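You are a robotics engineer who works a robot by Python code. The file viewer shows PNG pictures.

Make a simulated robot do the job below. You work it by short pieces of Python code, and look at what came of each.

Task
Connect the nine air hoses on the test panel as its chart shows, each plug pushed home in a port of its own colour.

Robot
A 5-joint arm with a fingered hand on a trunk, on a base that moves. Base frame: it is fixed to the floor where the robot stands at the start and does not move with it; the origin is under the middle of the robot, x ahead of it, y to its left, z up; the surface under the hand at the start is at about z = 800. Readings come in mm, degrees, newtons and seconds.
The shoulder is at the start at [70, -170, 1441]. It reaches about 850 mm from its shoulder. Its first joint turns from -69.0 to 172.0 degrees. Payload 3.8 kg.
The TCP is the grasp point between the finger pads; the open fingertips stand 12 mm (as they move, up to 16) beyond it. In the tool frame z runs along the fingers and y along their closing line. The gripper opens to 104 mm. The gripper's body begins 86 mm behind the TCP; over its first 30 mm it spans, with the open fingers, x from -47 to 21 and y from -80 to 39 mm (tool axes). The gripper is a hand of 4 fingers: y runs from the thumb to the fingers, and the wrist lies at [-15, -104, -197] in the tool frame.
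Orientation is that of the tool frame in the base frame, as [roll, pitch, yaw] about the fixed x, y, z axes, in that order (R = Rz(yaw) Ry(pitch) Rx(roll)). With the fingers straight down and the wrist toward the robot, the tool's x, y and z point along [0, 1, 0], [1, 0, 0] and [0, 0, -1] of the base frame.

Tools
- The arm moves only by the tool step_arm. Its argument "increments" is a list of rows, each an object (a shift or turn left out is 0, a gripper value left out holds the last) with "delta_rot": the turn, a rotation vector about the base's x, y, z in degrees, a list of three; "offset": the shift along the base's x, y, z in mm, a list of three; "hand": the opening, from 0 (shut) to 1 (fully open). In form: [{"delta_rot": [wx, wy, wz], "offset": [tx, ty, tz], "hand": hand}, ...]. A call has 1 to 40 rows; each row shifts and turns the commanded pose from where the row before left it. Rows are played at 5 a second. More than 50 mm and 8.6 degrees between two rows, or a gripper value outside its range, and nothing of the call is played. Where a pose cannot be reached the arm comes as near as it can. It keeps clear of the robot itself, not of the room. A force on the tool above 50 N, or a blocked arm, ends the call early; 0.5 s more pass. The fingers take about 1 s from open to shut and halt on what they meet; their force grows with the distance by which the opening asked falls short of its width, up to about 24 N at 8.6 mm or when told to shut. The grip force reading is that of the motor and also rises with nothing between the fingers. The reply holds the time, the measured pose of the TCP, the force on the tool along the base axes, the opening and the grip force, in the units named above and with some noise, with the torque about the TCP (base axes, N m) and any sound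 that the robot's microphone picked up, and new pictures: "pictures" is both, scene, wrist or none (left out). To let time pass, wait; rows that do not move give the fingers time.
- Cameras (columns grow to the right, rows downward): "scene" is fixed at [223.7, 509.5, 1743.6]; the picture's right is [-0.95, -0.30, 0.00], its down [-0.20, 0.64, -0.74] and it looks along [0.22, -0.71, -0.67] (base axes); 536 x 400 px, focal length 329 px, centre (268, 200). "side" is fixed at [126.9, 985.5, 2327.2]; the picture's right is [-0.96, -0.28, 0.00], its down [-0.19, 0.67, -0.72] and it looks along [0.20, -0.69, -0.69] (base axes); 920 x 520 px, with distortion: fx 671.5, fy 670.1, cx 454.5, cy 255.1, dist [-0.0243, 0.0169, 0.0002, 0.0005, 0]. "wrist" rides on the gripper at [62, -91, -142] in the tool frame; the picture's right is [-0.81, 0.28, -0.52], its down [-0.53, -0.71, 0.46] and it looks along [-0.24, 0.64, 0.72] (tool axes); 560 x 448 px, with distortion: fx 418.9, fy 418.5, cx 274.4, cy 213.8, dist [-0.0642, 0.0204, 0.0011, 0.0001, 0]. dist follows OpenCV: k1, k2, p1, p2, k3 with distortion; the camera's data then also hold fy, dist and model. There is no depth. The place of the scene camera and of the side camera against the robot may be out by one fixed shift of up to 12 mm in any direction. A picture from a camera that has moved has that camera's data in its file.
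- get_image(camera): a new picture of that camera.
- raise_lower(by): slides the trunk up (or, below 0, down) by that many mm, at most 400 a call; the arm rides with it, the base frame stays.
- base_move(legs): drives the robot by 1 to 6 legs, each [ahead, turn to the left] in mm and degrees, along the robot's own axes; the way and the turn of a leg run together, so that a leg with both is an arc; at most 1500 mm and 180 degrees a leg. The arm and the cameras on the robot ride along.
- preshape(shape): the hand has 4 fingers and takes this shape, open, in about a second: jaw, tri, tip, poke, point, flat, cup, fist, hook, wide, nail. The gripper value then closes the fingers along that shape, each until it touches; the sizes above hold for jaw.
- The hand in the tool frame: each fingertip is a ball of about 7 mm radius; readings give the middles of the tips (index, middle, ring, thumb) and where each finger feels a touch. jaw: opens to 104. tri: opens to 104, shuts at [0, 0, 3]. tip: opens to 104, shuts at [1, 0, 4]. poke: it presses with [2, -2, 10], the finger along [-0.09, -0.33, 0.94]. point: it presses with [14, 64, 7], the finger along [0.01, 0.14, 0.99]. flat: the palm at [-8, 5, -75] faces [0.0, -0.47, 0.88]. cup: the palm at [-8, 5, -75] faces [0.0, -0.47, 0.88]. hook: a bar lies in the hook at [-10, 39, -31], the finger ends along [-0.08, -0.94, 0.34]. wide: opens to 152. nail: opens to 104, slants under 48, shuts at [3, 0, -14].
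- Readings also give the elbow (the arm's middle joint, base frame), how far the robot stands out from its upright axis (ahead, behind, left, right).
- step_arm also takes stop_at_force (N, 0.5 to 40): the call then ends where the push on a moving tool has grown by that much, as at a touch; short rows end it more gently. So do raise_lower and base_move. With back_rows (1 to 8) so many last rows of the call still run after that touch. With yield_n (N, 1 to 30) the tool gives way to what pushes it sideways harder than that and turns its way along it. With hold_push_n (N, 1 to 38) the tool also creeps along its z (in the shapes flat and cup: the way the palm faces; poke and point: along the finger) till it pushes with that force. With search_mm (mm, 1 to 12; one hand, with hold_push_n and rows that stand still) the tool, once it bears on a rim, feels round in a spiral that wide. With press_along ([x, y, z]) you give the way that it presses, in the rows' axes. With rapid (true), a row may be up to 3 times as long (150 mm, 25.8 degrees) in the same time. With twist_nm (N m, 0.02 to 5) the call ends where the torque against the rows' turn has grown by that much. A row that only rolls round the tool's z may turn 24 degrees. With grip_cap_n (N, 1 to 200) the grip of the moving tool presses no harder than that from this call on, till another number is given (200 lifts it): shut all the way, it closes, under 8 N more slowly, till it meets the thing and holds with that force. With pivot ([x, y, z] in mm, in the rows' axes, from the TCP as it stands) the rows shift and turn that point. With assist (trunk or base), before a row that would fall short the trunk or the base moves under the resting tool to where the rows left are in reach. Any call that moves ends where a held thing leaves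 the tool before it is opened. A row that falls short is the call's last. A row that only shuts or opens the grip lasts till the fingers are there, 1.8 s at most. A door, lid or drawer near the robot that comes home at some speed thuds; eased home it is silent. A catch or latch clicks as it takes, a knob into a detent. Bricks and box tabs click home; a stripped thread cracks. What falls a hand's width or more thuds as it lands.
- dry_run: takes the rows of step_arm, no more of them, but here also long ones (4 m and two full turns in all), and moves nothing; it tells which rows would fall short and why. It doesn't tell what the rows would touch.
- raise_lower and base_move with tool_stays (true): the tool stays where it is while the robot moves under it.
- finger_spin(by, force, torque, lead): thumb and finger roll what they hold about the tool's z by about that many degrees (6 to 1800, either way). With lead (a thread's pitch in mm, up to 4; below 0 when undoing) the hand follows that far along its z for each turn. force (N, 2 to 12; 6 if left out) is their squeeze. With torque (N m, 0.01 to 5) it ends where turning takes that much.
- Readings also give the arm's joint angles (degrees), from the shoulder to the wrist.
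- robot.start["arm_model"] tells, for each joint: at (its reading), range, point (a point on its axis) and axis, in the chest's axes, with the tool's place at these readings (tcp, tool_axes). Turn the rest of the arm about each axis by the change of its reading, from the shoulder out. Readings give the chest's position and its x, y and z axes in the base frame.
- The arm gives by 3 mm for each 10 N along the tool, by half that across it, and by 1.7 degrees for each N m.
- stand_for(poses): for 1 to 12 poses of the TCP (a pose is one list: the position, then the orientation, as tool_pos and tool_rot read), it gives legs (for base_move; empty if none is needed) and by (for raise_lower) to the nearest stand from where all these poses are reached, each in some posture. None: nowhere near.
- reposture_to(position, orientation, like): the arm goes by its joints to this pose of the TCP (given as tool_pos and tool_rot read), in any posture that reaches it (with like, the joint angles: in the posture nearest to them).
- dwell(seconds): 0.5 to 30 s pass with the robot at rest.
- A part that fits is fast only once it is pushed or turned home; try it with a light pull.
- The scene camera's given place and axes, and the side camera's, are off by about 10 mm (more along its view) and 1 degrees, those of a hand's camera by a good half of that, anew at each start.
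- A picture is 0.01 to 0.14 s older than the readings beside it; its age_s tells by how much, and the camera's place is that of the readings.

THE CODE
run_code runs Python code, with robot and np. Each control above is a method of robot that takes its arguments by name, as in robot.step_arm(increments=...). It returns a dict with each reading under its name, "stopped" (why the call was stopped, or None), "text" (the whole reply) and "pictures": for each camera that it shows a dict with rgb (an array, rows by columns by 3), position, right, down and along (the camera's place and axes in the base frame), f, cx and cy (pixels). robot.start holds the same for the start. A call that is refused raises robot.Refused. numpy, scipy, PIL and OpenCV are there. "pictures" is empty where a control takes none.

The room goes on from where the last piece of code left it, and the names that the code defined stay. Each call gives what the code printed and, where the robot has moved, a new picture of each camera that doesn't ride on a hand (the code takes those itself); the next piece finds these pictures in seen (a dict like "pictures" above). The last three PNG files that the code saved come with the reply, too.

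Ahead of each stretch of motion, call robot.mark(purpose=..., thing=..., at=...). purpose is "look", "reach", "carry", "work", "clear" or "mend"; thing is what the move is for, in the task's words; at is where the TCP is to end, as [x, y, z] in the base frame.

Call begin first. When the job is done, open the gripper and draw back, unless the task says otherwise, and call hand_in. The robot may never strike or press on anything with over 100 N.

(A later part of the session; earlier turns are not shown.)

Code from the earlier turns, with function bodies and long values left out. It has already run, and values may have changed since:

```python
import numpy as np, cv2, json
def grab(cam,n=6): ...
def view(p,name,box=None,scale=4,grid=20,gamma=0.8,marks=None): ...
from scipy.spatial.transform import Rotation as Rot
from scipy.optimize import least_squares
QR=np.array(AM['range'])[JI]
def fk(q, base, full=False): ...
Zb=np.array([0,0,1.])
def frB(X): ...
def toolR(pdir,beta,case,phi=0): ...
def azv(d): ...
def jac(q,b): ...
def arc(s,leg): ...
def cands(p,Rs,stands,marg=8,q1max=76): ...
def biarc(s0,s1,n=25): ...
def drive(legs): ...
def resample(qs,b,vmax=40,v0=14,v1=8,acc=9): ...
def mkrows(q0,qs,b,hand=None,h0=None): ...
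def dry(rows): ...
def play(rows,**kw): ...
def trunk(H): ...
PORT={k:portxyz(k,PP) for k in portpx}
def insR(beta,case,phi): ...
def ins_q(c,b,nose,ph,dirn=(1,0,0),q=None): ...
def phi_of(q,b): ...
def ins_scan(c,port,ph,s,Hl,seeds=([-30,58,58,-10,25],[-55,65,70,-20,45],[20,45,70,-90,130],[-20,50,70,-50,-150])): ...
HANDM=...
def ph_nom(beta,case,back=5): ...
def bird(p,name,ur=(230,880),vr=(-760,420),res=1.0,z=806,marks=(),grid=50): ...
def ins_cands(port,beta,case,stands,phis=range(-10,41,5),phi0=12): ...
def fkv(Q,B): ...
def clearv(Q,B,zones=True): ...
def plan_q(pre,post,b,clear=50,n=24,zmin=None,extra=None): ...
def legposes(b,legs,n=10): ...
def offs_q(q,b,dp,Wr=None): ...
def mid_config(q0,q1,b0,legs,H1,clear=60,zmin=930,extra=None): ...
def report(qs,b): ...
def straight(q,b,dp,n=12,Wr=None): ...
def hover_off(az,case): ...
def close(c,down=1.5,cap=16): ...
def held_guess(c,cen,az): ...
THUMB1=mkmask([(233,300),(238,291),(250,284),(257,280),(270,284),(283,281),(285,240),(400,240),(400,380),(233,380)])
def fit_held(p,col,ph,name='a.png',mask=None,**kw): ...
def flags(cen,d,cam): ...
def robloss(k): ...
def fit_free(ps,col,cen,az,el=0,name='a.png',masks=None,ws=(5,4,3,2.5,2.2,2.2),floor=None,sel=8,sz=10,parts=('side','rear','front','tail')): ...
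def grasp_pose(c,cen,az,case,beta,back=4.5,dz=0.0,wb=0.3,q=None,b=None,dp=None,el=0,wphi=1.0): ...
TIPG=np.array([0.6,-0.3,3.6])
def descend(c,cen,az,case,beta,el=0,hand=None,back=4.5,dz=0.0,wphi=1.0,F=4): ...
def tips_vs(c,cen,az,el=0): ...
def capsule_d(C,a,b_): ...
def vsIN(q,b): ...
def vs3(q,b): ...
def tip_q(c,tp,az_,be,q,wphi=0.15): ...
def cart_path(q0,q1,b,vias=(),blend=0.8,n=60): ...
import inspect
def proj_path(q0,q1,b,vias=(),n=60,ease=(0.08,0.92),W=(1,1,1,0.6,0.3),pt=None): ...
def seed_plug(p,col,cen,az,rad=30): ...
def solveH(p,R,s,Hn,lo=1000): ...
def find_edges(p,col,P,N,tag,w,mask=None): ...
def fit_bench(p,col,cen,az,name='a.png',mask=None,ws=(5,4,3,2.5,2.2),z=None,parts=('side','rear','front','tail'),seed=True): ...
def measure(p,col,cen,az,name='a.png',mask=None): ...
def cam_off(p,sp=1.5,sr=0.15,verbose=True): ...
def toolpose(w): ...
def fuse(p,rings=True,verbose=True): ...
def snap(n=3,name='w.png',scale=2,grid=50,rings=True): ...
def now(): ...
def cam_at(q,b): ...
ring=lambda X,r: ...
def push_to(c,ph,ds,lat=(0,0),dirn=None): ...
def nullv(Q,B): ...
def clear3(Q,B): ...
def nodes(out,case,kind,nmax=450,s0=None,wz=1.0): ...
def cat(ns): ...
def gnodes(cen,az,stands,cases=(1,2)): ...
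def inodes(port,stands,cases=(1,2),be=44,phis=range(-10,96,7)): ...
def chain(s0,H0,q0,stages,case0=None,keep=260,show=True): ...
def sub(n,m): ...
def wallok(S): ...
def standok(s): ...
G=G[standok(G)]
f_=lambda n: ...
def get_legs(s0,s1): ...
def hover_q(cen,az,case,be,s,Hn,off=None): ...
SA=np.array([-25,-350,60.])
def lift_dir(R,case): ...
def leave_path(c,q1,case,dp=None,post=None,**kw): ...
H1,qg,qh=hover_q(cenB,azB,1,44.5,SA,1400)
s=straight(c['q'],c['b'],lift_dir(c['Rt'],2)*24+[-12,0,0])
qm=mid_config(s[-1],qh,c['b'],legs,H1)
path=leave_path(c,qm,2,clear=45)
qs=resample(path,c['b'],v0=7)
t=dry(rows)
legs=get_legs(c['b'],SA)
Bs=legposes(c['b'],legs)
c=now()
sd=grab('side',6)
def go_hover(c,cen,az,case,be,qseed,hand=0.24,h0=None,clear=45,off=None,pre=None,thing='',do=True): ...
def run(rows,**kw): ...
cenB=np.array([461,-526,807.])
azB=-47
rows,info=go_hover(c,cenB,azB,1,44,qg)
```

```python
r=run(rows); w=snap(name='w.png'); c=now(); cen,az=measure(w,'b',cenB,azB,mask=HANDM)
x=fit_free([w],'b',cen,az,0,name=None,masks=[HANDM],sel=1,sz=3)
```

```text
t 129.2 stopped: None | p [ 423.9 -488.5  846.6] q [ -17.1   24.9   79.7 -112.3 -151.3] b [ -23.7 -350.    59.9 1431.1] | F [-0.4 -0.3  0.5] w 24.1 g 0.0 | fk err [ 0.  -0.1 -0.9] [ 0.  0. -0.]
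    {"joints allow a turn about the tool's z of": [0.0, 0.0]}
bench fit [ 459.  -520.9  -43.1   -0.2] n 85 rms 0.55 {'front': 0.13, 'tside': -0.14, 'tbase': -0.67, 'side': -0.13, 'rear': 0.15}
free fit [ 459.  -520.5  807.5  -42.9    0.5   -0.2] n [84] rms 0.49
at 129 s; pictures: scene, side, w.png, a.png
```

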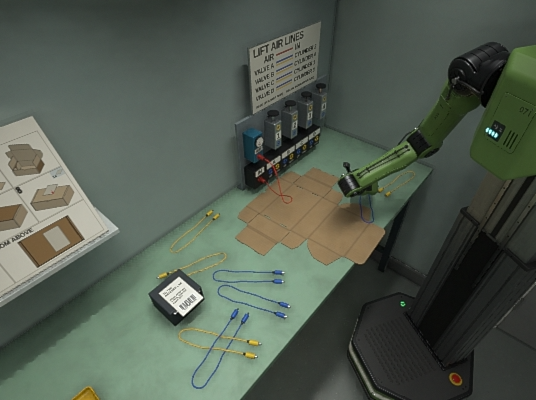

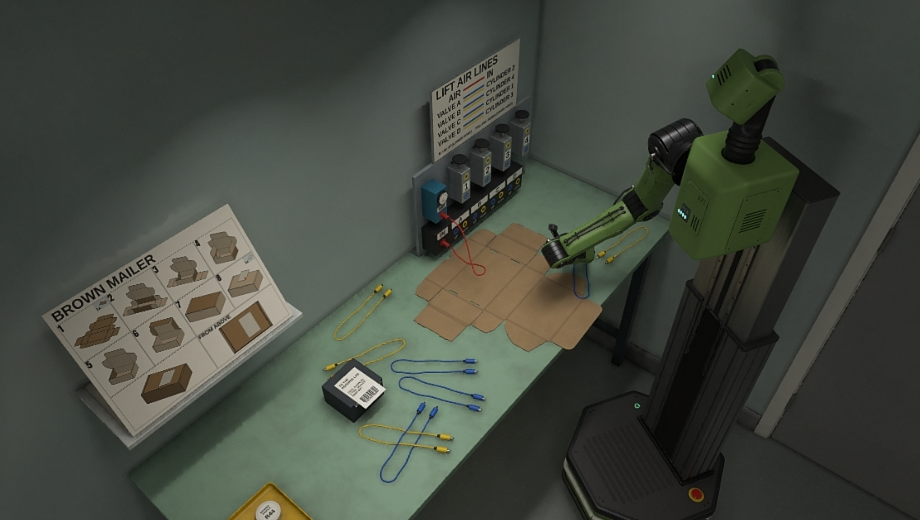

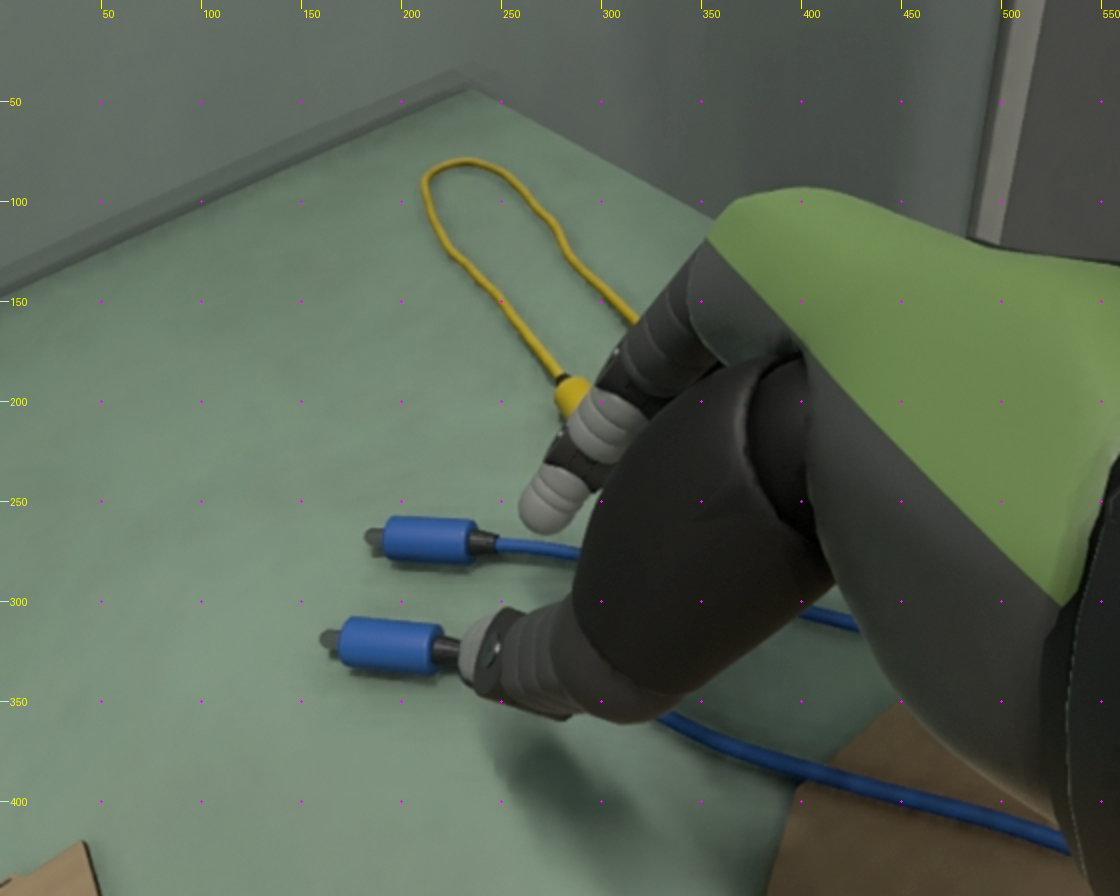

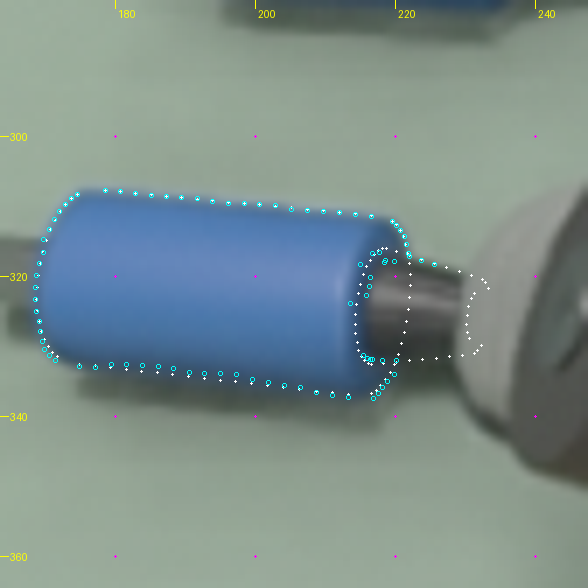

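```python
cen=np.array([459.0,-520.7,807.2]); az=-43.0
qg,info=grasp_pose(c,cen,az,1,45,dz=1.5,wb=0.1); print(info,qg.round())
for psi in(60,50,40,30,20):
    ins_scan(c,'Db',ph_nom(info['beta'],1),np.r_[c['b'][:2],psi],[1431],seeds=([20,34,46,-42,140],[-44,51,55,-8,-124]))
```

```text
{'e': 0.0, 'beta': 48.4, 'phi': -0.0, 'yaw': -0.0} [ -15.   27.   68. -100. -157.]
Db [ -24. -350.   60. 1431.] [ -6.  48.  32. -40. 165.] err 0.0 5.2 phi 0.6 4.3 6.5 [-0.07 -0.02  0.14  0.68  0.73  0.01] 20 ('panel', 0) 151
Db [ -24. -350.   50. 1431.] [  4.  45.  36. -40. 155.] err 0.0 0.0 phi 10.4 11.7 13.0 [-0.05 -0.04  0.11  0.72  0.67  0.16] 20 ('panel', 0) 153
Db [ -24. -350.   40. 1431.] [ 16.  39.  34. -37. 144.] err 0.0 0.0 phi 17.3 18.5 19.8 [-0.05 -0.05  0.09  0.78  0.52  0.34] 20 ('panel', 0) 154
Db [ -24. -350.   30. 1431.] [ 30.  32.  24. -32. 132.] err 9.2 0.0 phi 23.3 24.8 26.1 [-0.08 -0.05  0.09  0.83  0.3   0.48] 25 ('panel', 0) 157
at 129 s; pictures: none, as the robot has not moved
```

```python
c,w=descend(c,cen,az,1,48,hand=0.24,dz=-0.5,back=5,F=3)
x=fit_free([w],'b',cen,az,0,name='a.png',masks=[THUMB1],sel=1,sz=1); tips_vs(c,x[0],x[1]); tips_vs(c,cen,az)
view(w,'w.png',(150,200,330,380),4)
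```

```text
{'e': 0.0, 'beta': 48.6, 'phi': -0.0, 'yaw': -0.1}
t 132.3 stopped: stopped in row 7: the force on the tool changed by as much as was asked; the commanded pose now lies on the row's line, as far along as the tool got | p [ 454.2 -515.5  812.9] q [ -15.5   26.6   68.4  -99.7 -156.7] b [ -23.8 -349.8   59.9 1431. ] | F [ 0.4 -1.1  0.4] w 26.8 g 0.1 | fk err [ 1.  -0.4  1. ] [0.1 0.1 0. ]
    {'touch': [None, None, None, [-4.2, -21.7, 10.8]], "joints allow a turn about the tool's z of": [0.0, 0.0], 'stopped in row 7': "the force on the tool changed by as much as was asked; the commanded pose now lies on the row's line, as far along as the tool got"}
free fit [ 459.6 -521.8  807.6  -43.1    0.    -0.1] n [49] rms 0.33
tips against plug: along -5.8 side 0.8 up 2.4
tips against plug: along -4.6 side 0.5 up 2.8
at 132 s; pictures: scene, side, a.png, w.png
```

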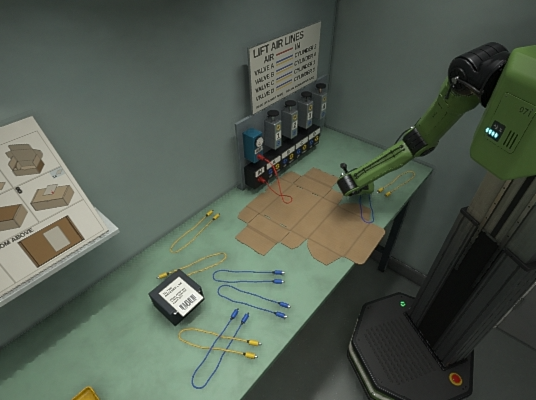

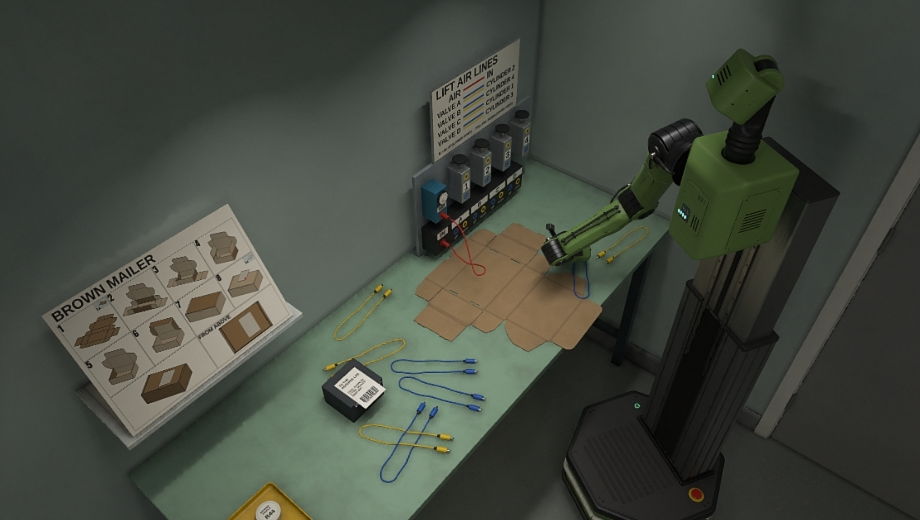

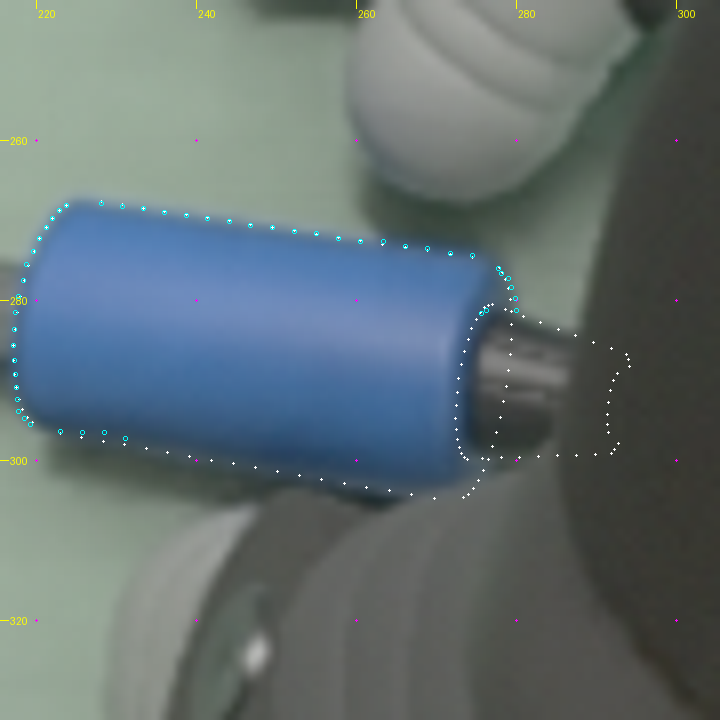

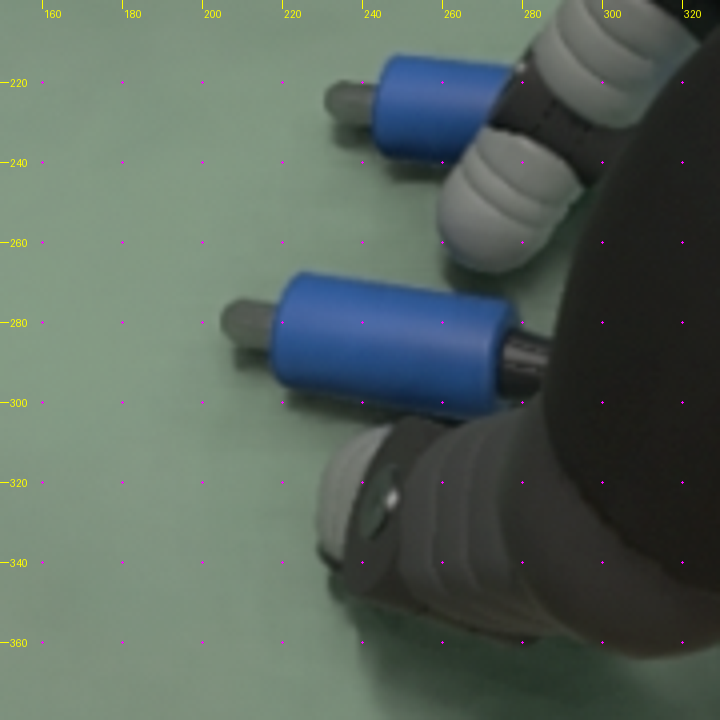

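```python
g=held_guess(c,x[0],x[1]); print(g)
c,w=close(c,down=2.0,cap=16)
TH1=np.zeros((448,560),np.uint8); cv2.fillPoly(TH1,[np.array([(228,335),(230,302),(238,292),(248,286),(256,284),(266,286),(276,286),(284,284),(296,240),(400,240),(400,380),(300,356),(284,345),(244,338)],np.int32)],1); TH1=TH1.astype(bool)
ph=fit_held(w,'b',g,mask=TH1); print(fit_free([w],'b',x[0],x[1],0,name=None,masks=[TH1],sel=2,sz=0.5))
```

```text
(array([19.992,  0.612, 23.986]), array([0.749, 0.003, 0.663]))
t 133.8 stopped: None | p [ 454.6 -514.8  811.1] q [ -15.3   26.5   68.1  -99.5 -156.7] b [ -23.8 -349.8   59.9 1431. ] | F [-0.6  1.2  3. ] w 7.8 g 15.9 | fk err [ 1.4 -0.6  0.4] [-0.   0.   0.1]
    {'mean force': [0.09, 0.24, 3.57], 'touch': [[2.0, 5.3, 5.0], None, None, [0.1, -8.9, 5.4]], "joints allow a turn about the tool's z of": [0.0, 0.0]}
   tips [1.7, 9.7, 3.9] [1.4, -13.1, 3.2]
held n 45 rms 0.28 dr -0.1 | ahead 6.4 low 2.0 y -1.3 beta 48.5 yaw -2.8 nose [20.7 -2.6 24.1]
free fit [ 461.5 -519.8  807.6  -39.7    0.5   -0.1] n [53] rms 0.32
(array([ 461.527, -519.751,  807.625]), np.float64(-39.69432399456838), np.float64(0.5298561930703751))
at 134 s; pictures: scene, side, a.png
```

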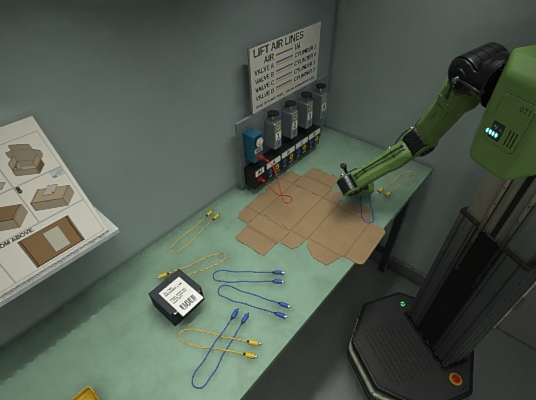

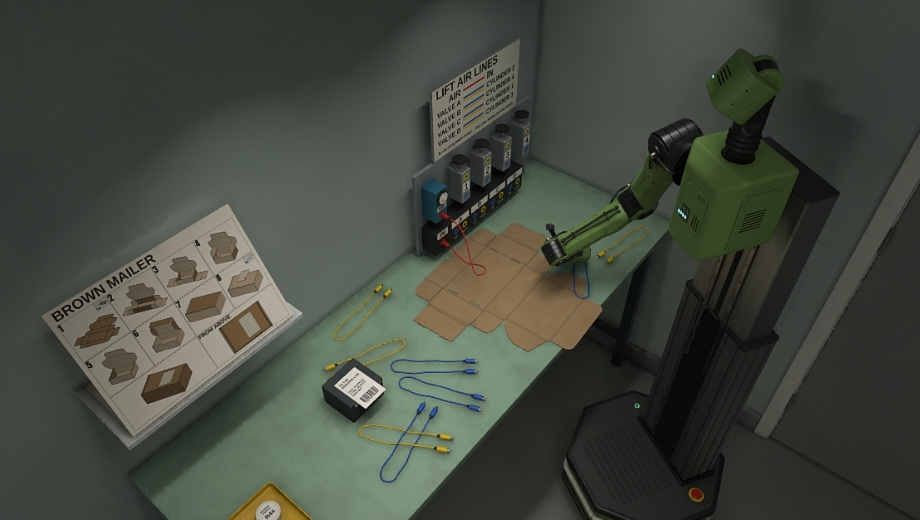

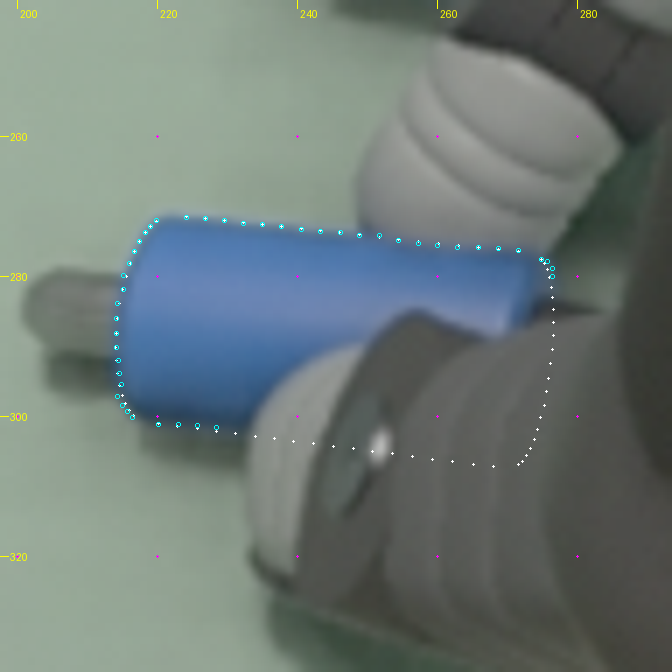

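```python
def locals_(s0,dmax=350,tmax=60):
    g=[np.array(s0[:3],float)]
    for d in np.arange(-dmax,dmax+1,25.):
        for t in np.arange(-tmax,tmax+1,5.):
            if d or t: g.append(arc(g[0],(d,t)))
    g=np.array(g); ok=standok(g); ok[0]=True; return g[ok]
s0=c['b'][:3]; ST=locals_(s0); print(len(ST))
nDb=inodes('Db',ST,(1,),be=48.5); nY4=gnodes((333,-557,807),80,ST,(1,)); nDy=inodes('Dy',ST,(1,),be=46)
res=chain(s0,c['b'][3],c['q'],[nDb,nY4,nDy],case0=1)
ins_scan(c,'Db',ph,s0,[1340,1370,1400],seeds=([20,34,46,-42,140],[-44,51,55,-8,-124]))
```

```text
452
total 8.72
  ins case 1 [ -42. -366.   25.] 1356.0 [ 30.  30.  46. -52. 128.] x 25 cost 0.73 cl 32.0 276.0 null [-0.04 -0.07  0.05  0.83  0.22  0.51] legs [-12. -17. -13. -18.]
  grasp case 1 [ -42. -366.   25.] 1380.0 [-44.  38.  90.  10.  89.] x 48 cost 1.72 cl 24.0 397.0 null [ 0.07  0.05 -0.12  0.29  0.62  0.72] legs [0. 0. 0. 0.]
  ins case 1 [ -42. -366.   25.] 1276.0 [ 26.  36.  63. -64. 128.] x 18 cost 0.83 cl 33.0 293.0 null [-0.05 -0.07  0.04  0.81  0.23  0.53] legs [0. 0. 0. 0.]
Db [ -24. -350.   60. 1340.] [-18.  56.  59. -72. 166.] err 0.0 0.1 phi -15.4 -12.6 -11.3 [ 0.07  0.05 -0.14 -0.8  -0.6  -0.02] 23 ('panel', 0) 149
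Db [ -24. -350.   60. 1370.] [-15.  53.  52. -64. 166.] err 0.0 2.4 phi -10.7 -7.5 -6.2 [ 0.07  0.04 -0.13 -0.77 -0.63 -0.  ] 23 ('panel', 0) 150
Db [ -24. -350.   60. 1400.] [-11.  50.  44. -55. 166.] err 0.0 4.0 phi -5.8 -2.2 -0.8 [ 0.07  0.03 -0.13 -0.75 -0.66 -0.  ] 23 ('panel', 0) 150
at 134 s; pictures: none, as the robot has not moved
```

```python
def pre_q(c,b,port,ph,case,qseed,off=None):
    off=np.array(off if off is not None else ([-22,0,0] if case==1 else [-35,-3,-9]),float)
    q1,e=ins_q(c,b,PORT[port]+off,ph,q=qseed); q1a,e2=ins_q(c,b,PORT[port]+off+[-30,0,12],ph,q=q1); q2,e3=ins_q(c,b,PORT[port]+[18,0,0],ph,q=q1)
    print('pre',q1.round(),'phi',phi_of(q1,b),'err',round(e,2),round(e2,2),round(e3,2),'end',q2.round(),'clear',[float(x[0].round()) for x in clear3(q2,b)]); return q1,q1a
st=res[0]; S1=st['S']; H1=1350; b1=np.r_[S1,H1]; legs=[(-25,-35)]; print(arc(s0,legs[0]),S1)
q1,q1a=pre_q(c,b1,'Db',ph,1,st['Q'])
s=straight(c['q'],c['b'],[2,0,28]); qm=mid_config(s[-1],q1a,c['b'],legs,H1,zmin=960)
path=np.r_[s,plan_q([s[-1],s[-1]+1.2*(s[-1]-s[0])],[qm],c['b'],clear=45)]; qs=resample(path,c['b'],vmax=36,v0=6,acc=7); report(qs,c['b'])
p2=plan_q([qm],[q1a,q1],b1); report(resample(p2,b1),b1)
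```

```text
[ -41.957 -366.407   24.936] [ -41.957 -366.407   24.936]
pre [ 24.  30.  57. -60. 132.] phi 24.6 err 0.0 0.0 0.0 end [ 37.  29.  37. -50. 127.] clear [19.0, 276.0, 155.0, 214.0]
mid [   1.   32.   91. -107.  -43.] clear 79.0 184.0 hand [ 537. -332.  960.] [ 502. -530.  960.] [ 427. -673.  960.]
rows 26 env [ -7   4  20  31  37  43  49  54  58  63  66  68  71  74  79  84  91  98 105  95  87  82  80  79  79  79] self 162.0
  path [[453, -514, 815], [460, -507, 852], [474, -480, 869], [487, -454, 883], [498, -428, 897], [508, -402, 913], [519, -376, 931], [530, -350, 950], [536, -334, 959]] [ 537. -332.  960.]
rows 31 env [56 56 57 57 57 56 56 56 56 56 55 54 54 53 52 51 51 50 50 50 50 51 51 52 53 54 54 49 42 36 32] self 184.0
  path [[430, -672, 879], [463, -662, 877], [509, -653, 877], [554, -643, 877], [596, -630, 875], [636, -617, 874], [673, -605, 876], [705, -597, 876]] [ 715. -596.  874.]
at 134 s; pictures: none, as the robot has not moved
```

```python
def inodes(port,stands,cases=(1,2),be=44,phis=range(-24,96,7),q4=None,dq4=130):
    ns=[]
    for cs in cases:
        out=ins_cands(port,be,cs,stands,phis=phis,phi0=40)
        if q4 is not None: out=[o for o in out if abs(o[2][4]-q4)<dq4]
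        for sg in((1,-1) if q4 is None else (0,)): ns.append(nodes([o for o in out if sg==0 or o[2][4]*sg>0],cs,'ins'))
    return cat(ns)
src=inspect.getsource(chain).replace("if st['kind']=='ins' and prev['case'][i]: t=np.where(st['case']==prev['case'][i],t,np.inf)","if st['kind']=='ins' and prev['case'][i]: t=np.where(st['case']==prev['case'][i],t+np.maximum(0,abs(st['Q'][:,4]-prev['Q'][i][4])-150)*0.1,np.inf)")
exec(src); CHAIN_SRC=src
STb=np.r_[ST,G[(G[:,1]<-100)][::2]]
nDb=inodes('Db',STb,(1,),be=48.5,q4=c['q'][4]); print(len(nDb['S']))
nY4=gnodes((333,-557,807),80,STb,(1,)); nDy=inodes('Dy',STb,(1,),be=46)
res=chain(s0,c['b'][3],c['q'],[nDb],case0=1)
res=chain(s0,c['b'][3],c['q'],[nDb,nY4,nDy],case0=1)
for psi in(60,70,80,90): ins_scan(c,'Db',ph,np.r_[s0[:2],psi],[1340,1400,1440],seeds=([-44,51,55,-8,-124],[-20,55,50,-30,-165]))
```

```text
405
total 4.72
  ins case 1 [ 101. -133.   60.] 1396.0 [ -53.   53.   46.  -24. -160.] x 4 cost 2.32 cl 32.0 213.0 null [-0.06 -0.02 -0.03 -0.09 -0.81  0.58] legs [125.   0. 125.   0.]
total 10.86
  ins case 1 [  25. -500.   85.] 1428.0 [ -58.   52.   56.   -7. -114.] x 46 cost 0.75 cl 33.0 312.0 null [-0.1  -0.04  0.07  0.53 -0.79  0.32] legs [ 137.   50. -287.  -25.]
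  grasp case 1 [  75. -375.   30.] 1452.0 [-44.  21.  64.  38.  80.] x 42 cost 0.67 cl 19.0 398.0 null [ 0.01  0.02 -0.09  0.44  0.38  0.82] legs [116. -25.  22. -30.]
  ins case 1 [  75. -375.   30.] 1444.0 [ -1.  36.  64. -44. 150.] x 25 cost 1.01 cl 32.0 313.0 null [ 0.02 -0.06  0.05  0.7   0.63  0.32] legs [0. 0. 0. 0.]
at 134 s; pictures: none, as the robot has not moved
```

```python
def top(n,s0,H0,q0,k=8):
    cb,lg=biarc(np.array(s0[:3]),n['S'],12); same=abs(n['S']-s0[:3]).max(1)<1e-6; cb=np.where(same,0,cb+0.9); lg[same]=0
    t=cb+n['cs']+abs(n['H']-H0)/400+abs(n['Q']-q0).max(1)/130; js=np.argsort(t)[:k]
    for j in js: print(j,t[j].round(2),'case',n['case'][j],n['S'][j].round(),n['H'][j],n['Q'][j].round(),'x',n['x'][j],'cs',n['cs'][j].round(2),'cl',n['hf'][j].round(),n['hz'][j].round(),'null',n['nv'][j].round(2),'legs',lg[j].round())
    return js
STb=np.r_[locals_(s0,400,70),G[(G[:,1]<-100)]]
nDb=inodes('Db',STb,(1,),be=48.5,q4=c['q'][4],phis=range(-20,96,5)); js=top(nDb,s0,c['b'][3],c['q'],14)
```

```text
155 4.59 case 1 [ 125. -150.   50.] 1388.0 [ -54.   60.   66.  -37. -161.] x 5 cs 2.24 cl 31.0 216.0 null [-0.06 -0.02 -0.04 -0.12 -0.83  0.54] legs [127.  -8. 123.  -2.]
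154 4.6 case 1 [ 111. -139.   55.] 1396.0 [ -53.   56.   54.  -29. -161.] x 5 cs 2.23 cl 32.0 216.0 null [-0.06 -0.02 -0.03 -0.11 -0.83  0.55] legs [125.  -2. 125.  -3.]
4 4.63 case 1 [  25. -500.   90.] 1444.0 [ -55.   47.   46.   -3. -116.] x 45 cs 0.75 cl 33.0 311.0 null [-0.1  -0.03  0.06  0.49 -0.82  0.3 ] legs [ 132.   42. -279.  -12.]
172 4.7 case 1 [ 101. -133.   60.] 1380.0 [ -57.   55.   53.  -31. -157.] x 0 cs 2.32 cl 31.0 201.0 null [-0.05 -0.03 -0.04 -0.07 -0.76  0.64] legs [125.   0. 125.   0.]
165 4.75 case 1 [ 125. -125.   50.] 1380.0 [ -56.   61.   62.  -32. -159.] x 5 cs 2.27 cl 32.0 216.0 null [-0.07 -0.02 -0.03 -0.08 -0.82  0.57] legs [ 83.   0. 187. -10.]
153 4.75 case 1 [ 150. -175.   45.] 1388.0 [ -56.   63.   76.  -40. -159.] x 10 cs 2.23 cl 32.0 231.0 null [-0.07 -0.02 -0.03 -0.07 -0.86  0.5 ] legs [ 34. -17. 213.   2.]
166 4.76 case 1 [ 143. -132.   45.] 1372.0 [ -58.   65.   72.  -39. -159.] x 5 cs 2.28 cl 32.0 216.0 null [-0.06 -0.02 -0.03 -0.09 -0.82  0.57] legs [275. -15.  -0.   0.]
146 4.77 case 1 [ 125. -175.   55.] 1420.0 [ -54.   55.   55.  -16. -153.] x 20 cs 2.17 cl 33.0 261.0 null [-0.09 -0.    0.03  0.01 -0.91  0.41] legs [ 43. -17. 187.  12.]
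156 4.77 case 1 [ 134. -125.   50.] 1404.0 [ -52.   57.   54.  -18. -159.] x 15 cs 2.24 cl 32.0 247.0 null [-0.09  0.    0.02 -0.07 -0.9   0.43] legs [229.  -8.  46.  -2.]
143 4.79 case 1 [ 150. -150.   50.] 1428.0 [ -50.   54.   51.   -8. -157.] x 25 cs 2.16 cl 34.0 276.0 null [-0.11  0.02  0.05 -0.09 -0.96  0.26] legs [126. -17. 140.   7.]
158 4.8 case 1 [ 150. -150.   45.] 1396.0 [ -57.   63.   66.  -21. -154.] x 20 cs 2.24 cl 33.0 262.0 null [-0.1  -0.    0.05  0.03 -0.9   0.43] legs [142. -15. 124.   0.]
118 4.81 case 1 [ 125. -200.   55.] 1420.0 [ -55.   56.   61.  -22. -151.] x 20 cs 2.02 cl 32.0 261.0 null [-0.09 -0.01  0.02  0.05 -0.9   0.43] legs [ 19. -25. 193.  20.]
183 4.83 case 1 [  92. -128.   65.] 1372.0 [ -57.   52.   47.  -32. -158.] x -5 cs 2.42 cl 31.0 186.0 null [-0.04 -0.03 -0.05 -0.1  -0.72  0.69] legs [  0.   0. 250.   5.]
0 4.83 case 1 [  50. -475.   90.] 1460.0 [ -55.   44.   48.   -8. -120.] x 40 cs 0.48 cl 33.0 307.0 null [-0.08 -0.03  0.04  0.45 -0.82  0.35] legs [ 203.   50. -328.  -20.]
at 134 s; pictures: none, as the robot has not moved
```

```python
def ins_q(c,b,nose,ph,dirn=(1,0,0),q=None,lam=0.1):
    """joint angles that put the held plug's nose at `nose`, pointing along dirn as nearly as the arm can without much roll"""
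    q=np.array(c['q'] if q is None else q,float); dirn=np.array(dirn,float); dirn/=np.linalg.norm(dirn); e1=np.cross(dirn,Zb); e1/=np.linalg.norm(e1); e2=np.cross(dirn,e1)
    y0=fk(q,b)[1][:,1]; y0=y0-dirn*(y0@dirn); y0/=np.linalg.norm(y0); e3=np.cross(dirn,y0); K=57.3*0.4
    for i in range(60):
        p,R,J=jac(q,b); R=c['dR']@R; arm=R@ph[0]; n=p+c['dp']+arm; a=R@ph[1]; y=R[:,1]
        Jn=J[:3]+np.cross(J[3:].T,arm).T; Ja=np.cross(J[3:].T,a).T; Jy=np.cross(J[3:].T,y).T
        e=np.r_[nose-n,-K*a@e1,-K*a@e2,-K*lam*y@e3]; JJ=np.r_[Jn,K*(e1@Ja)[None],K*(e2@Ja)[None],K*lam*(e3@Jy)[None]]
        dq=np.linalg.solve(JJ.T@JJ+1e-3*np.eye(5),JJ.T@e); m=abs(dq).max()
        if m>0.12: dq*=0.12/m
        q=np.clip(q+np.degrees(dq),QR[:,0]+1,QR[:,1]-1)
        if m<1e-6: break
    return q,float(np.linalg.norm(e[:3])+np.linalg.norm(e[3:5])/0.4*0.1)   # mm + 0.1 per degree
def dir_err(c,q,b,ph): a=c['dR']@fk(q,b)[1]@ph[1]; return np.degrees(a[1:]).round(1)
legs=[(250,0)]; S1=arc(s0,legs[0])
for H in(1380,1396,1412,1431):
    b1=np.r_[S1,H]; q,e=ins_q(c,b1,PORT['Db'],ph,q=[-53,53,46,-24,-160]); qa,_=ins_q(c,b1,PORT['Db']+[-22,0,0],ph,q=q); qb,_=ins_q(c,b1,PORT['Db']+[18,0,0],ph,q=q)
    print(H,q.round(),round(e,2),phi_of(q,b1),dir_err(c,qa,b1,ph),dir_err(c,q,b1,ph),dir_err(c,qb,b1,ph),qb.round(),[float(x[0].round()) for x in clear3(qb,b1)])
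```

```text
1380 [ -52.   53.   53.  -42. -164.] 0.05 -7.6 [-0. -0.] [0.2 0.3] [0. 0.] [ -46.   53.   47.  -42. -170.] [19.0, 163.0, 133.0, 270.0]
1396 [ -49.   52.   48.  -35. -165.] 0.03 -3.4 [-0.1 -0.1] [0.2 0.2] [0.  0.1] [ -43.   51.   41.  -35. -171.] [19.0, 176.0, 134.0, 265.0]
1412 [ -45.   50.   41.  -28. -167.] 0.01 0.3 [-0.1 -0.2] [0.1 0.1] [-1.2  1.4] [ -38.   49.   33.  -27. -171.] [19.0, 188.0, 134.0, 258.0]
1431 [ -37.   47.   29.  -19. -171.] 0.12 4.0 [-0.1 -0.2] [-0.1  0. ] [-8.2  6.6] [ -21.   47.    8.  -10. -171.] [19.0, 201.0, 131.0, 248.0]
at 134 s; pictures: none, as the robot has not moved
```

```python
def insR_ph(ph,phi):
    d=ph[1]/np.linalg.norm(ph[1]); case=1 if d[0]>0 else 2; be=np.degrees(np.arctan2(abs(d[0]),d[2])); R=insR(be,case,phi); a=R@d
    return Rot.align_vectors([[1,0,0]],[a])[0].as_matrix()@R
def inodes_ph(port,ph,stands,phis=range(-20,101,5),q4=None,dq4=140,phi0=40,marg=13,wz=1.0):
    case=1 if ph[1][0]>0 else 2; out=[]
    for f in phis:
        R=insR_ph(ph,f); p=PORT[port]+[5,0,0]-R@ph[0]; cst,Hb,Qb,_=cands(p,[(R,0)],stands,marg=marg)
        for j in np.where(np.isfinite(cst))[0]:
            if (q4 is None or abs(Qb[j,4]-q4)<dq4) and Qb[j,2]>40: out.append((stands[j],Hb[j],Qb[j],f,cst[j]+abs(f-phi0)*0.008))
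    return nodes(out,case,'ins',wz=wz)
src=inspect.getsource(nodes).replace("cs=cs+2*np.maximum(0,0.45-abs(nv[:,3]))","cs=cs+1.0*np.maximum(0,0.45-abs(nv[:,3]))"); exec(src); NODES_SRC=src
ST=locals_(s0,400,60); nDb=inodes_ph('Db',ph,ST,q4=c['q'][4]); js=top(nDb,s0,c['b'][3],c['q'],6)
nDb2=inodes_ph('Db',ph,G[G[:,1]<-100],q4=c['q'][4]); js2=top(nDb2,s0,c['b'][3],c['q'],6)
```

```text
0 14.24 case 1 [  83. -211.   45.] 1300.0 [ -52.   70.   41.   43. -121.] x 70 cs 11.26 cl 34.0 331.0 null [ 0.21 -0.15 -0.2   0.55  0.42  0.72] legs [87. -7. 88. -8.]
2 14.25 case 1 [  19. -288.   50.] 1292.0 [ -51.   73.   44.   36. -114.] x 70 cs 11.64 cl 32.0 331.0 null [ 0.27 -0.12 -0.23  0.47  0.52  0.72] legs [ -0.   0.  75. -10.]
1 14.7 case 1 [ 104. -198.   40.] 1300.0 [ -52.   72.   46.   40. -122.] x 70 cs 11.62 cl 33.0 331.0 null [ 0.21 -0.14 -0.22  0.57  0.4   0.72] legs [ 83.  -8. 117. -12.]
3 15.11 case 1 [  52. -251.   45.] 1292.0 [ -53.   74.   47.   37. -116.] x 70 cs 12.3 cl 35.0 332.0 null [ 0.25 -0.12 -0.23  0.52  0.47  0.71] legs [125. -15.   0.   0.]
5 15.36 case 1 [   5. -309.   50.] 1284.0 [ -52.   76.   47.   33. -111.] x 70 cs 12.8 cl 33.0 332.0 null [ 0.29 -0.1  -0.25  0.46  0.53  0.71] legs [25. -5. 25. -5.]
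4 15.51 case 1 [  37. -271.   45.] 1276.0 [ -49.   75.   46.   41. -114.] x 75 cs 12.69 cl 31.0 334.0 null [ 0.25 -0.11 -0.21  0.5   0.4   0.77] legs [50. -7. 50. -8.]
26 4.52 case 1 [ 125. -175.   65.] 1436.0 [ -52.   47.   46.  -23. -154.] x 10 cs 1.61 cl 30.0 228.0 null [-0.07 -0.01 -0.02 -0.05 -0.84  0.54] legs [ 34. -25. 198.  30.]
23 4.61 case 1 [ 125. -200.   65.] 1436.0 [ -52.   48.   54.  -35. -156.] x 5 cs 1.57 cl 30.0 212.0 null [-0.05 -0.02 -0.05 -0.11 -0.81  0.57] legs [ 51. -33. 164.  38.]
24 4.66 case 1 [ 175. -175.   50.] 1444.0 [ -52.   53.   57.   -9. -153.] x 30 cs 1.59 cl 32.0 289.0 null [-0.11  0.01  0.06 -0.05 -0.97  0.23] legs [164. -33. 104.  23.]
34 4.72 case 1 [ 175. -150.   50.] 1436.0 [ -52.   53.   52.   -4. -152.] x 30 cs 1.83 cl 32.0 289.0 null [-0.12  0.03  0.08 -0.09 -0.98  0.2 ] legs [153. -25. 130.  15.]
17 5.04 case 1 [ 125. -225.   70.] 1452.0 [ -53.   44.   50.  -28. -151.] x 10 cs 1.5 cl 30.0 228.0 null [-0.06 -0.02 -0.03 -0.01 -0.83  0.56] legs [164. -42.  35.  52.]
18 5.06 case 1 [ 175. -225.   50.] 1452.0 [ -52.   53.   66.  -19. -153.] x 30 cs 1.51 cl 31.0 289.0 null [-0.09 -0.    0.03 -0.01 -0.97  0.25] legs [105. -50. 136.  40.]
at 134 s; pictures: none, as the robot has not moved
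```

```python
def inodes_ph(port,ph,stands,phis=range(-20,101,5),q4=None,dq4=140,phi0=40,marg=8,wz=1.0):
    case=1 if ph[1][0]>0 else 2; out=[]
    for f in phis:
        R=insR_ph(ph,f); p=PORT[port]+[5,0,0]-R@ph[0]; cst,Hb,Qb,_=cands(p,[(R,0)],stands,marg=marg)
        for j in np.where(np.isfinite(cst))[0]:
            if (q4 is None or abs(Qb[j,4]-q4)<dq4) and Qb[j,2]>40 and abs(Qb[j,4])<159: out.append((stands[j],Hb[j],Qb[j],f,cst[j]+abs(f-phi0)*0.008))
    return nodes(out,case,'ins',wz=wz)
nDb=inodes_ph('Db',ph,ST,q4=c['q'][4]); js=top(nDb,s0,c['b'][3],c['q'],6)
def ins_check(c,S,H,port,ph,q):
    b1=np.r_[S[:3],H]; q,e=ins_q(c,b1,PORT[port],ph,q=q); qa,_=ins_q(c,b1,PORT[port]+[-30,0,0],ph,q=q); qb,e2=ins_q(c,b1,PORT[port]+[18,0,0],ph,q=q)
    print(H,qa.round(),q.round(),qb.round(),'e',round(e,2),round(e2,2),'phi',phi_of(qa,b1),phi_of(qb,b1),'dir',dir_err(c,qa,b1,ph),dir_err(c,q,b1,ph),dir_err(c,qb,b1,ph),'clear',[float(x[0].round()) for x in clear3(qb,b1)])
for j in js[:3]: ins_check(c,nDb['S'][j],nDb['H'][j],'Db',ph,nDb['Q'][j])
```

```text
1 4.16 case 1 [ 148. -105.   50.] 1388.0 [ -57.   59.   60.  -32. -158.] x 5 cs 1.61 cl 31.0 212.0 null [-0.07 -0.01 -0.03 -0.1  -0.81  0.58] legs [150.  -5. 150.  -5.]
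0 4.18 case 1 [138. -97.  55.] 1388.0 [ -57.   56.   52.  -25. -156.] x 5 cs 1.6 cl 31.0 212.0 null [-0.07 -0.01 -0.02 -0.07 -0.8   0.6 ] legs [300.  -5.  -0.   0.]
2 4.54 case 1 [174. -93.  45.] 1396.0 [ -57.   60.   57.  -13. -153.] x 20 cs 1.76 cl 31.0 259.0 null [-0.11  0.02  0.07 -0.04 -0.91  0.4 ] legs [325. -15.  -0.   0.]
3 4.68 case 1 [163. -84.  50.] 1396.0 [ -56.   57.   47.   -6. -152.] x 20 cs 1.87 cl 32.0 259.0 null [-0.12  0.04  0.07 -0.07 -0.92  0.38] legs [162.  -5. 163.  -5.]
4 5.73 case 1 [189. -73.  45.] 1396.0 [ -57.   59.   50.   -1. -152.] x 25 cs 2.78 cl 34.0 274.0 null [-0.14  0.06  0.11 -0.14 -0.96  0.25] legs [175.  -7. 175.  -8.]
5 9.48 case 1 [ 143. -132.   45.] 1364.0 [ -58.   65.   47.   19. -137.] x 45 cs 6.54 cl 31.0 312.0 null [ 0.22 -0.15 -0.25  0.37  0.88  0.31] legs [275. -15.  -0.   0.]
1388.0 [ -63.   59.   68.  -37. -154.] [ -57.   58.   60.  -30. -157.] [ -51.   57.   57.  -34. -165.] e 0.02 0.02 phi 4.4 2.1 dir [-1.5 -1.9] [-0.1 -0.2] [0.1 0.2] clear [19.0, 200.0, 132.0, 285.0]
1388.0 [ -65.   56.   60.  -26. -148.] [ -57.   55.   52.  -24. -155.] [ -51.   54.   48.  -28. -163.] e 0.03 0.03 phi 8.6 1.5 dir [-1.6 -1.9] [-0.2 -0.2] [0.2 0.2] clear [19.0, 198.0, 132.0, 276.0]
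1396.0 [ -53.   55.   39.   22. -148.] [ -57.   60.   56.  -10. -153.] [ -51.   59.   57.  -23. -162.] e 0.04 0.07 phi 42.1 12.0 dir [ 0.2 -0.3] [-0.1 -0.3] [0.3 0.6] clear [19.0, 230.0, 133.0, 290.0]
at 134 s; pictures: none, as the robot has not moved
```

```python
for j in js2[:3]: print(nDb2['S'][j]); ins_check(c,nDb2['S'][j],nDb2['H'][j],'Db',ph,nDb2['Q'][j])
for S,H in(([25,-500,90],1444),([25,-500,85],1428),([50,-475,85],1444),([50,-450,85],1444),([75,-400,80],1444),([100,-300,75],1444),([100,-250,70],1444)):
    print(S,standok(np.array(S)),np.round(get_legs(s0,S))); ins_check(c,S,H,'Db',ph,[-55,47,46,-10,-130])
```

```text
[ 125. -175.   65.]
1436.0 [ -59.   47.   55.  -25. -149.] [ -52.   46.   46.  -22. -154.] [ -46.   46.   41.  -25. -161.] e 0.02 0.04 phi 12.4 5.7 dir [-1.3 -1.9] [-0.1 -0.2] [0.2 0.3] clear [19.0, 211.0, 131.0, 245.0]
[ 125. -200.   65.]
1436.0 [ -58.   47.   62.  -38. -152.] [ -52.   47.   54.  -34. -156.] [ -47.   47.   49.  -36. -162.] e 0.01 0.02 phi 6.3 2.2 dir [-1.  -1.5] [-0.1 -0.1] [0.1 0.2] clear [19.0, 200.0, 131.0, 247.0]
[ 175. -175.   50.]
1444.0 [ -48.   48.   39.   24. -148.] [ -51.   52.   55.   -5. -152.] [ -48.   52.   56.  -16. -159.] e 0.04 0.09 phi 50.4 23.9 dir [ 0.2 -0.3] [-0.  -0.3] [0.2 0.7] clear [19.0, 267.0, 132.0, 267.0]
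[25, -500, 90] True [[ 130.   42.]
 [-278.  -12.]]
1444 [ -61.   47.   58.  -11. -112.] [ -54.   46.   44.    2. -113.] [ -46.   44.   30.   14. -116.] e 0.04 2.02 phi 43.5 53.1 dir [-0.  -0.1] [0.1 0.3] [-0.1  0.5] clear [22.0, 317.0, 141.0, 238.0]
[25, -500, 85] True [[ 150.   48.]
 [-299.  -23.]]
1428 [ -63.   53.   66.  -15. -110.] [ -57.   51.   54.   -4. -111.] [ -51.   50.   43.    8. -113.] e 0.03 0.01 phi 44.5 54.0 dir [-0.  -0.1] [0.1 0.2] [0.  0.1] clear [19.0, 318.0, 135.0, 260.0]
[50, -475, 85] True [[ 250.   54.]
 [-374.  -29.]]
1444 [ -62.   49.   66.  -19. -115.] [ -58.   48.   56.   -8. -116.] [ -53.   47.   46.    1. -117.] e 0.03 0.01 phi 40.5 48.8 dir [-0.  -0.1] [0.1 0.2] [0.  0.1] clear [19.0, 314.0, 132.0, 250.0]
[50, -450, 85] True [[ 294.   48.]
 [-390.  -23.]]
1444 [ -63.   48.   64.  -17. -117.] [ -58.   47.   53.   -6. -118.] [ -52.   46.   42.    5. -118.] e 0.03 0.01 phi 38.5 47.7 dir [-0.  -0.1] [0.1 0.2] [0.  0.1] clear [19.0, 313.0, 133.0, 245.0]
[75, -400, 80] True [[ 543.   56.]
 [-587.  -36.]]
1444 [ -63.   48.   68.  -23. -123.] [ -60.   48.   58.  -12. -123.] [ -56.   47.   50.   -3. -123.] e 0.02 0.01 phi 33.0 42.1 dir [-0.1 -0.1] [0.1 0.1] [0.  0.1] clear [19.0, 308.0, 130.0, 250.0]
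[100, -300, 75] True [[ 251.  -64.]
 [-116.   79.]]
1444 [ -62.   45.   64.  -28. -135.] [ -59.   46.   53.  -13. -133.] [ -55.   45.   43.   -1. -133.] e 0.01 0.03 phi 21.1 34.4 dir [-0.2 -0.3] [-0.  -0.1] [0.1 0.2] clear [19.0, 298.0, 131.0, 242.0]
[100, -250, 70] True [[133. -44.]
 [ 31.  54.]]
1444 [ -59.   46.   57.  -22. -141.] [ -52.   46.   39.    1. -139.] [ -49.   46.   35.    1. -142.] e 0.02 4.02 phi 20.6 31.4 dir [-0.4 -0.6] [0.  0.2] [0.4 1.9] clear [22.0, 288.0, 140.0, 243.0]
at 134 s; pictures: none, as the robot has not moved
```

```python
S1=np.array([125,-188,65.]); H1=c['b'][3]; b1=np.r_[S1,H1]; legs=get_legs(s0,S1); print(np.round(legs)); ins_check(c,S1,H1,'Db',ph,[-52,47,50,-28,-155])
q1,q1a=pre_q(c,b1,'Db',ph,1,[-52,47,50,-28,-155])
s=straight(c['q'],c['b'],[2,0,28]); qm=mid_config(s[-1],q1a,c['b'],legs,H1,zmin=900)
path=np.r_[s,plan_q([s[-1],s[-1]+1.0*(s[-1]-s[0])],[qm],c['b'],clear=45)]; qs=resample(path,c['b'],vmax=34,v0=6,acc=7); report(qs,c['b'])
Bs=legposes(c['b'],legs); print(fkv(np.tile(qm,(len(Bs),1)),Bs)[0][::3].round().tolist())
p2=plan_q([qm],[q1a,q1],b1); report(resample(p2,b1),b1)
```

```text
[[ 94. -28.]
 [129.  33.]]
1431.0 [ -61.   48.   60.  -30. -147.] [ -54.   47.   52.  -29. -153.] [ -48.   47.   47.  -33. -161.] e 0.0 0.04 phi 11.4 2.6 dir [-1.2 -1.6] [0. 0.] [0.2 0.3] clear [19.0, 201.0, 131.0, 248.0]
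pre [ -58.   47.   59.  -35. -152.] phi 6.2 err 1.07 4.83 0.03 end [ -48.   47.   48.  -34. -161.] clear [19.0, 199.0, 131.0, 248.0]
mid [ -38.   37.   81. -103. -152.] clear 60.0 204.0 hand [ 452. -663.  900.] [ 314. -783.  900.] [ 627. -458.  900.]
rows 10 env [-7  3 19 34 42 52 62 71 77 79] self 162.0
  path [[453, -514, 815], [454, -514, 825], [455, -515, 841], [455, -535, 855], [456, -566, 864], [455, -597, 873], [454, -623, 883], [453, -642, 892], [453, -656, 897], [452, -663, 900]] [ 452. -663.  900.]
[[452.0, -663.0, 900.0], [413.0, -710.0, 900.0], [367.0, -751.0, 900.0], [314.0, -783.0, 900.0], [399.0, -727.0, 900.0], [512.0, -624.0, 900.0], [602.0, -502.0, 900.0]]
rows 11 env [60 62 65 59 55 53 53 47 43 37 33] self 207.0
  path [[632, -466, 897], [640, -478, 892], [652, -494, 886], [666, -513, 880], [677, -532, 876], [686, -549, 875], [694, -564, 875], [699, -577, 876], [704, -586, 877], [710, -592, 877], [714, -594, 876]] [ 714. -594.  876.]
at 134 s; pictures: none, as the robot has not moved
```

```python
def end_of(s,legs):
    s=np.array(s[:3],float)
    for l in legs: s=arc(s,l)
    return s
def legs3(s0,s1,d1=30,d3=30):
    f=least_squares(lambda x:(end_of(s0,[(d1,x[0]),(x[1],0),(d3,s1[2]-s0[2]-x[0])])-s1)[:2],[0,np.sign(d1)*np.linalg.norm(np.array(s1[:2])-s0[:2])])
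    return [(d1,f.x[0]),(f.x[1],0),(d3,s1[2]-s0[2]-f.x[0])]
legs=legs3(s0,S1,35,30); print(np.round(legs))
qm=mid_config(s[-1],q1a,c['b'],legs,H1,zmin=895,extra=lambda p,R:(np.maximum(0,-640-p[:,1])**2).sum()/500)
path=np.r_[s,plan_q([s[-1],s[-1]+1.0*(s[-1]-s[0])],[qm],c['b'],clear=45)]; qs=resample(path,c['b'],vmax=34,v0=6,acc=7); report(qs,c['b'])
Bs=legposes(c['b'],legs); print(fkv(np.tile(qm,(len(Bs),1)),Bs)[0][::4].round().tolist(), clearv(np.tile(qm,(len(Bs),1)),Bs)[0].min())
robot.mark(purpose='carry',thing='plug of a blue hose to valve D UP',at=list(frB(fk(q1,b1)[0])))
r=run(mkrows(c['q'],qs,c['b'])); r=drive(legs); w=snap(name='w.png'); c=now(); ph=fit_held(w,'b',ph,mask=TH1,name=None)
```

```text
[[ 35. -15.]
 [156.   0.]
 [ 30.  20.]]
mid [ -41.   33.  103. -104. -149.] clear 60.0 186.0 hand [ 414. -562.  895.] [ 426. -580.  895.] [ 580. -360.  895.]
rows 9 env [-7  2 17 31 41 52 63 70 73] self 162.0
  path [[453, -514, 815], [454, -514, 824], [455, -514, 839], [451, -520, 853], [440, -534, 863], [430, -546, 873], [423, -553, 884], [417, -558, 892], [414, -562, 895]] [ 414. -562.  895.]
[[414.0, -562.0, 895.0], [395.0, -598.0, 895.0], [371.0, -633.0, 895.0], [389.0, -616.0, 895.0], [438.0, -568.0, 895.0], [475.0, -531.0, 895.0], [529.0, -460.0, 895.0], [571.0, -381.0, 895.0]] 59.89197563919835
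t 136.0 stopped: None | p [ 414.2 -561.4  895. ] q [ -41.4   33.1  102.4 -104.  -148.9] b [ -23.6 -349.9   59.9 1431.1] | F [-0.3  0.4  0.6] w 7.0 g 6.8 | fk err [1.3 0.4 0.9] [-0.  -0.1 -0.1]
    {'touch': [[0.1, 6.0, 5.0], None, None, [-0.4, -7.8, 4.7]], "joints allow a turn about the tool's z of": [0.0, 0.0]}
t 139.6 stopped: None | p [ 579.5 -360.1  894. ] q [ -41.7   33.2  102.5 -103.5 -148.9] b [ 124.9 -188.7   65.2 1432.4] | F [-0.  -0.2  0.5] w 7.0 g 7.5 | fk err [ 0.1 -0.4 -1. ] [-0.1  0.   0.2]
    {'touch': [[0.1, 5.4, 5.4], None, None, [0.6, -8.0, 5.0]]}
rings ['Cy', 'Db', 'Dy'] [ 0.46  0.    0.3   0.03 -0.06  0.02] max res 0.2
held n 46 rms 0.19 dr -0.0 | ahead 6.2 low 3.1 y -1.1 beta 48.8 yaw -0.8 nose [20.  -1.6 24.8]
at 140 s; pictures: scene, side, w.png
```

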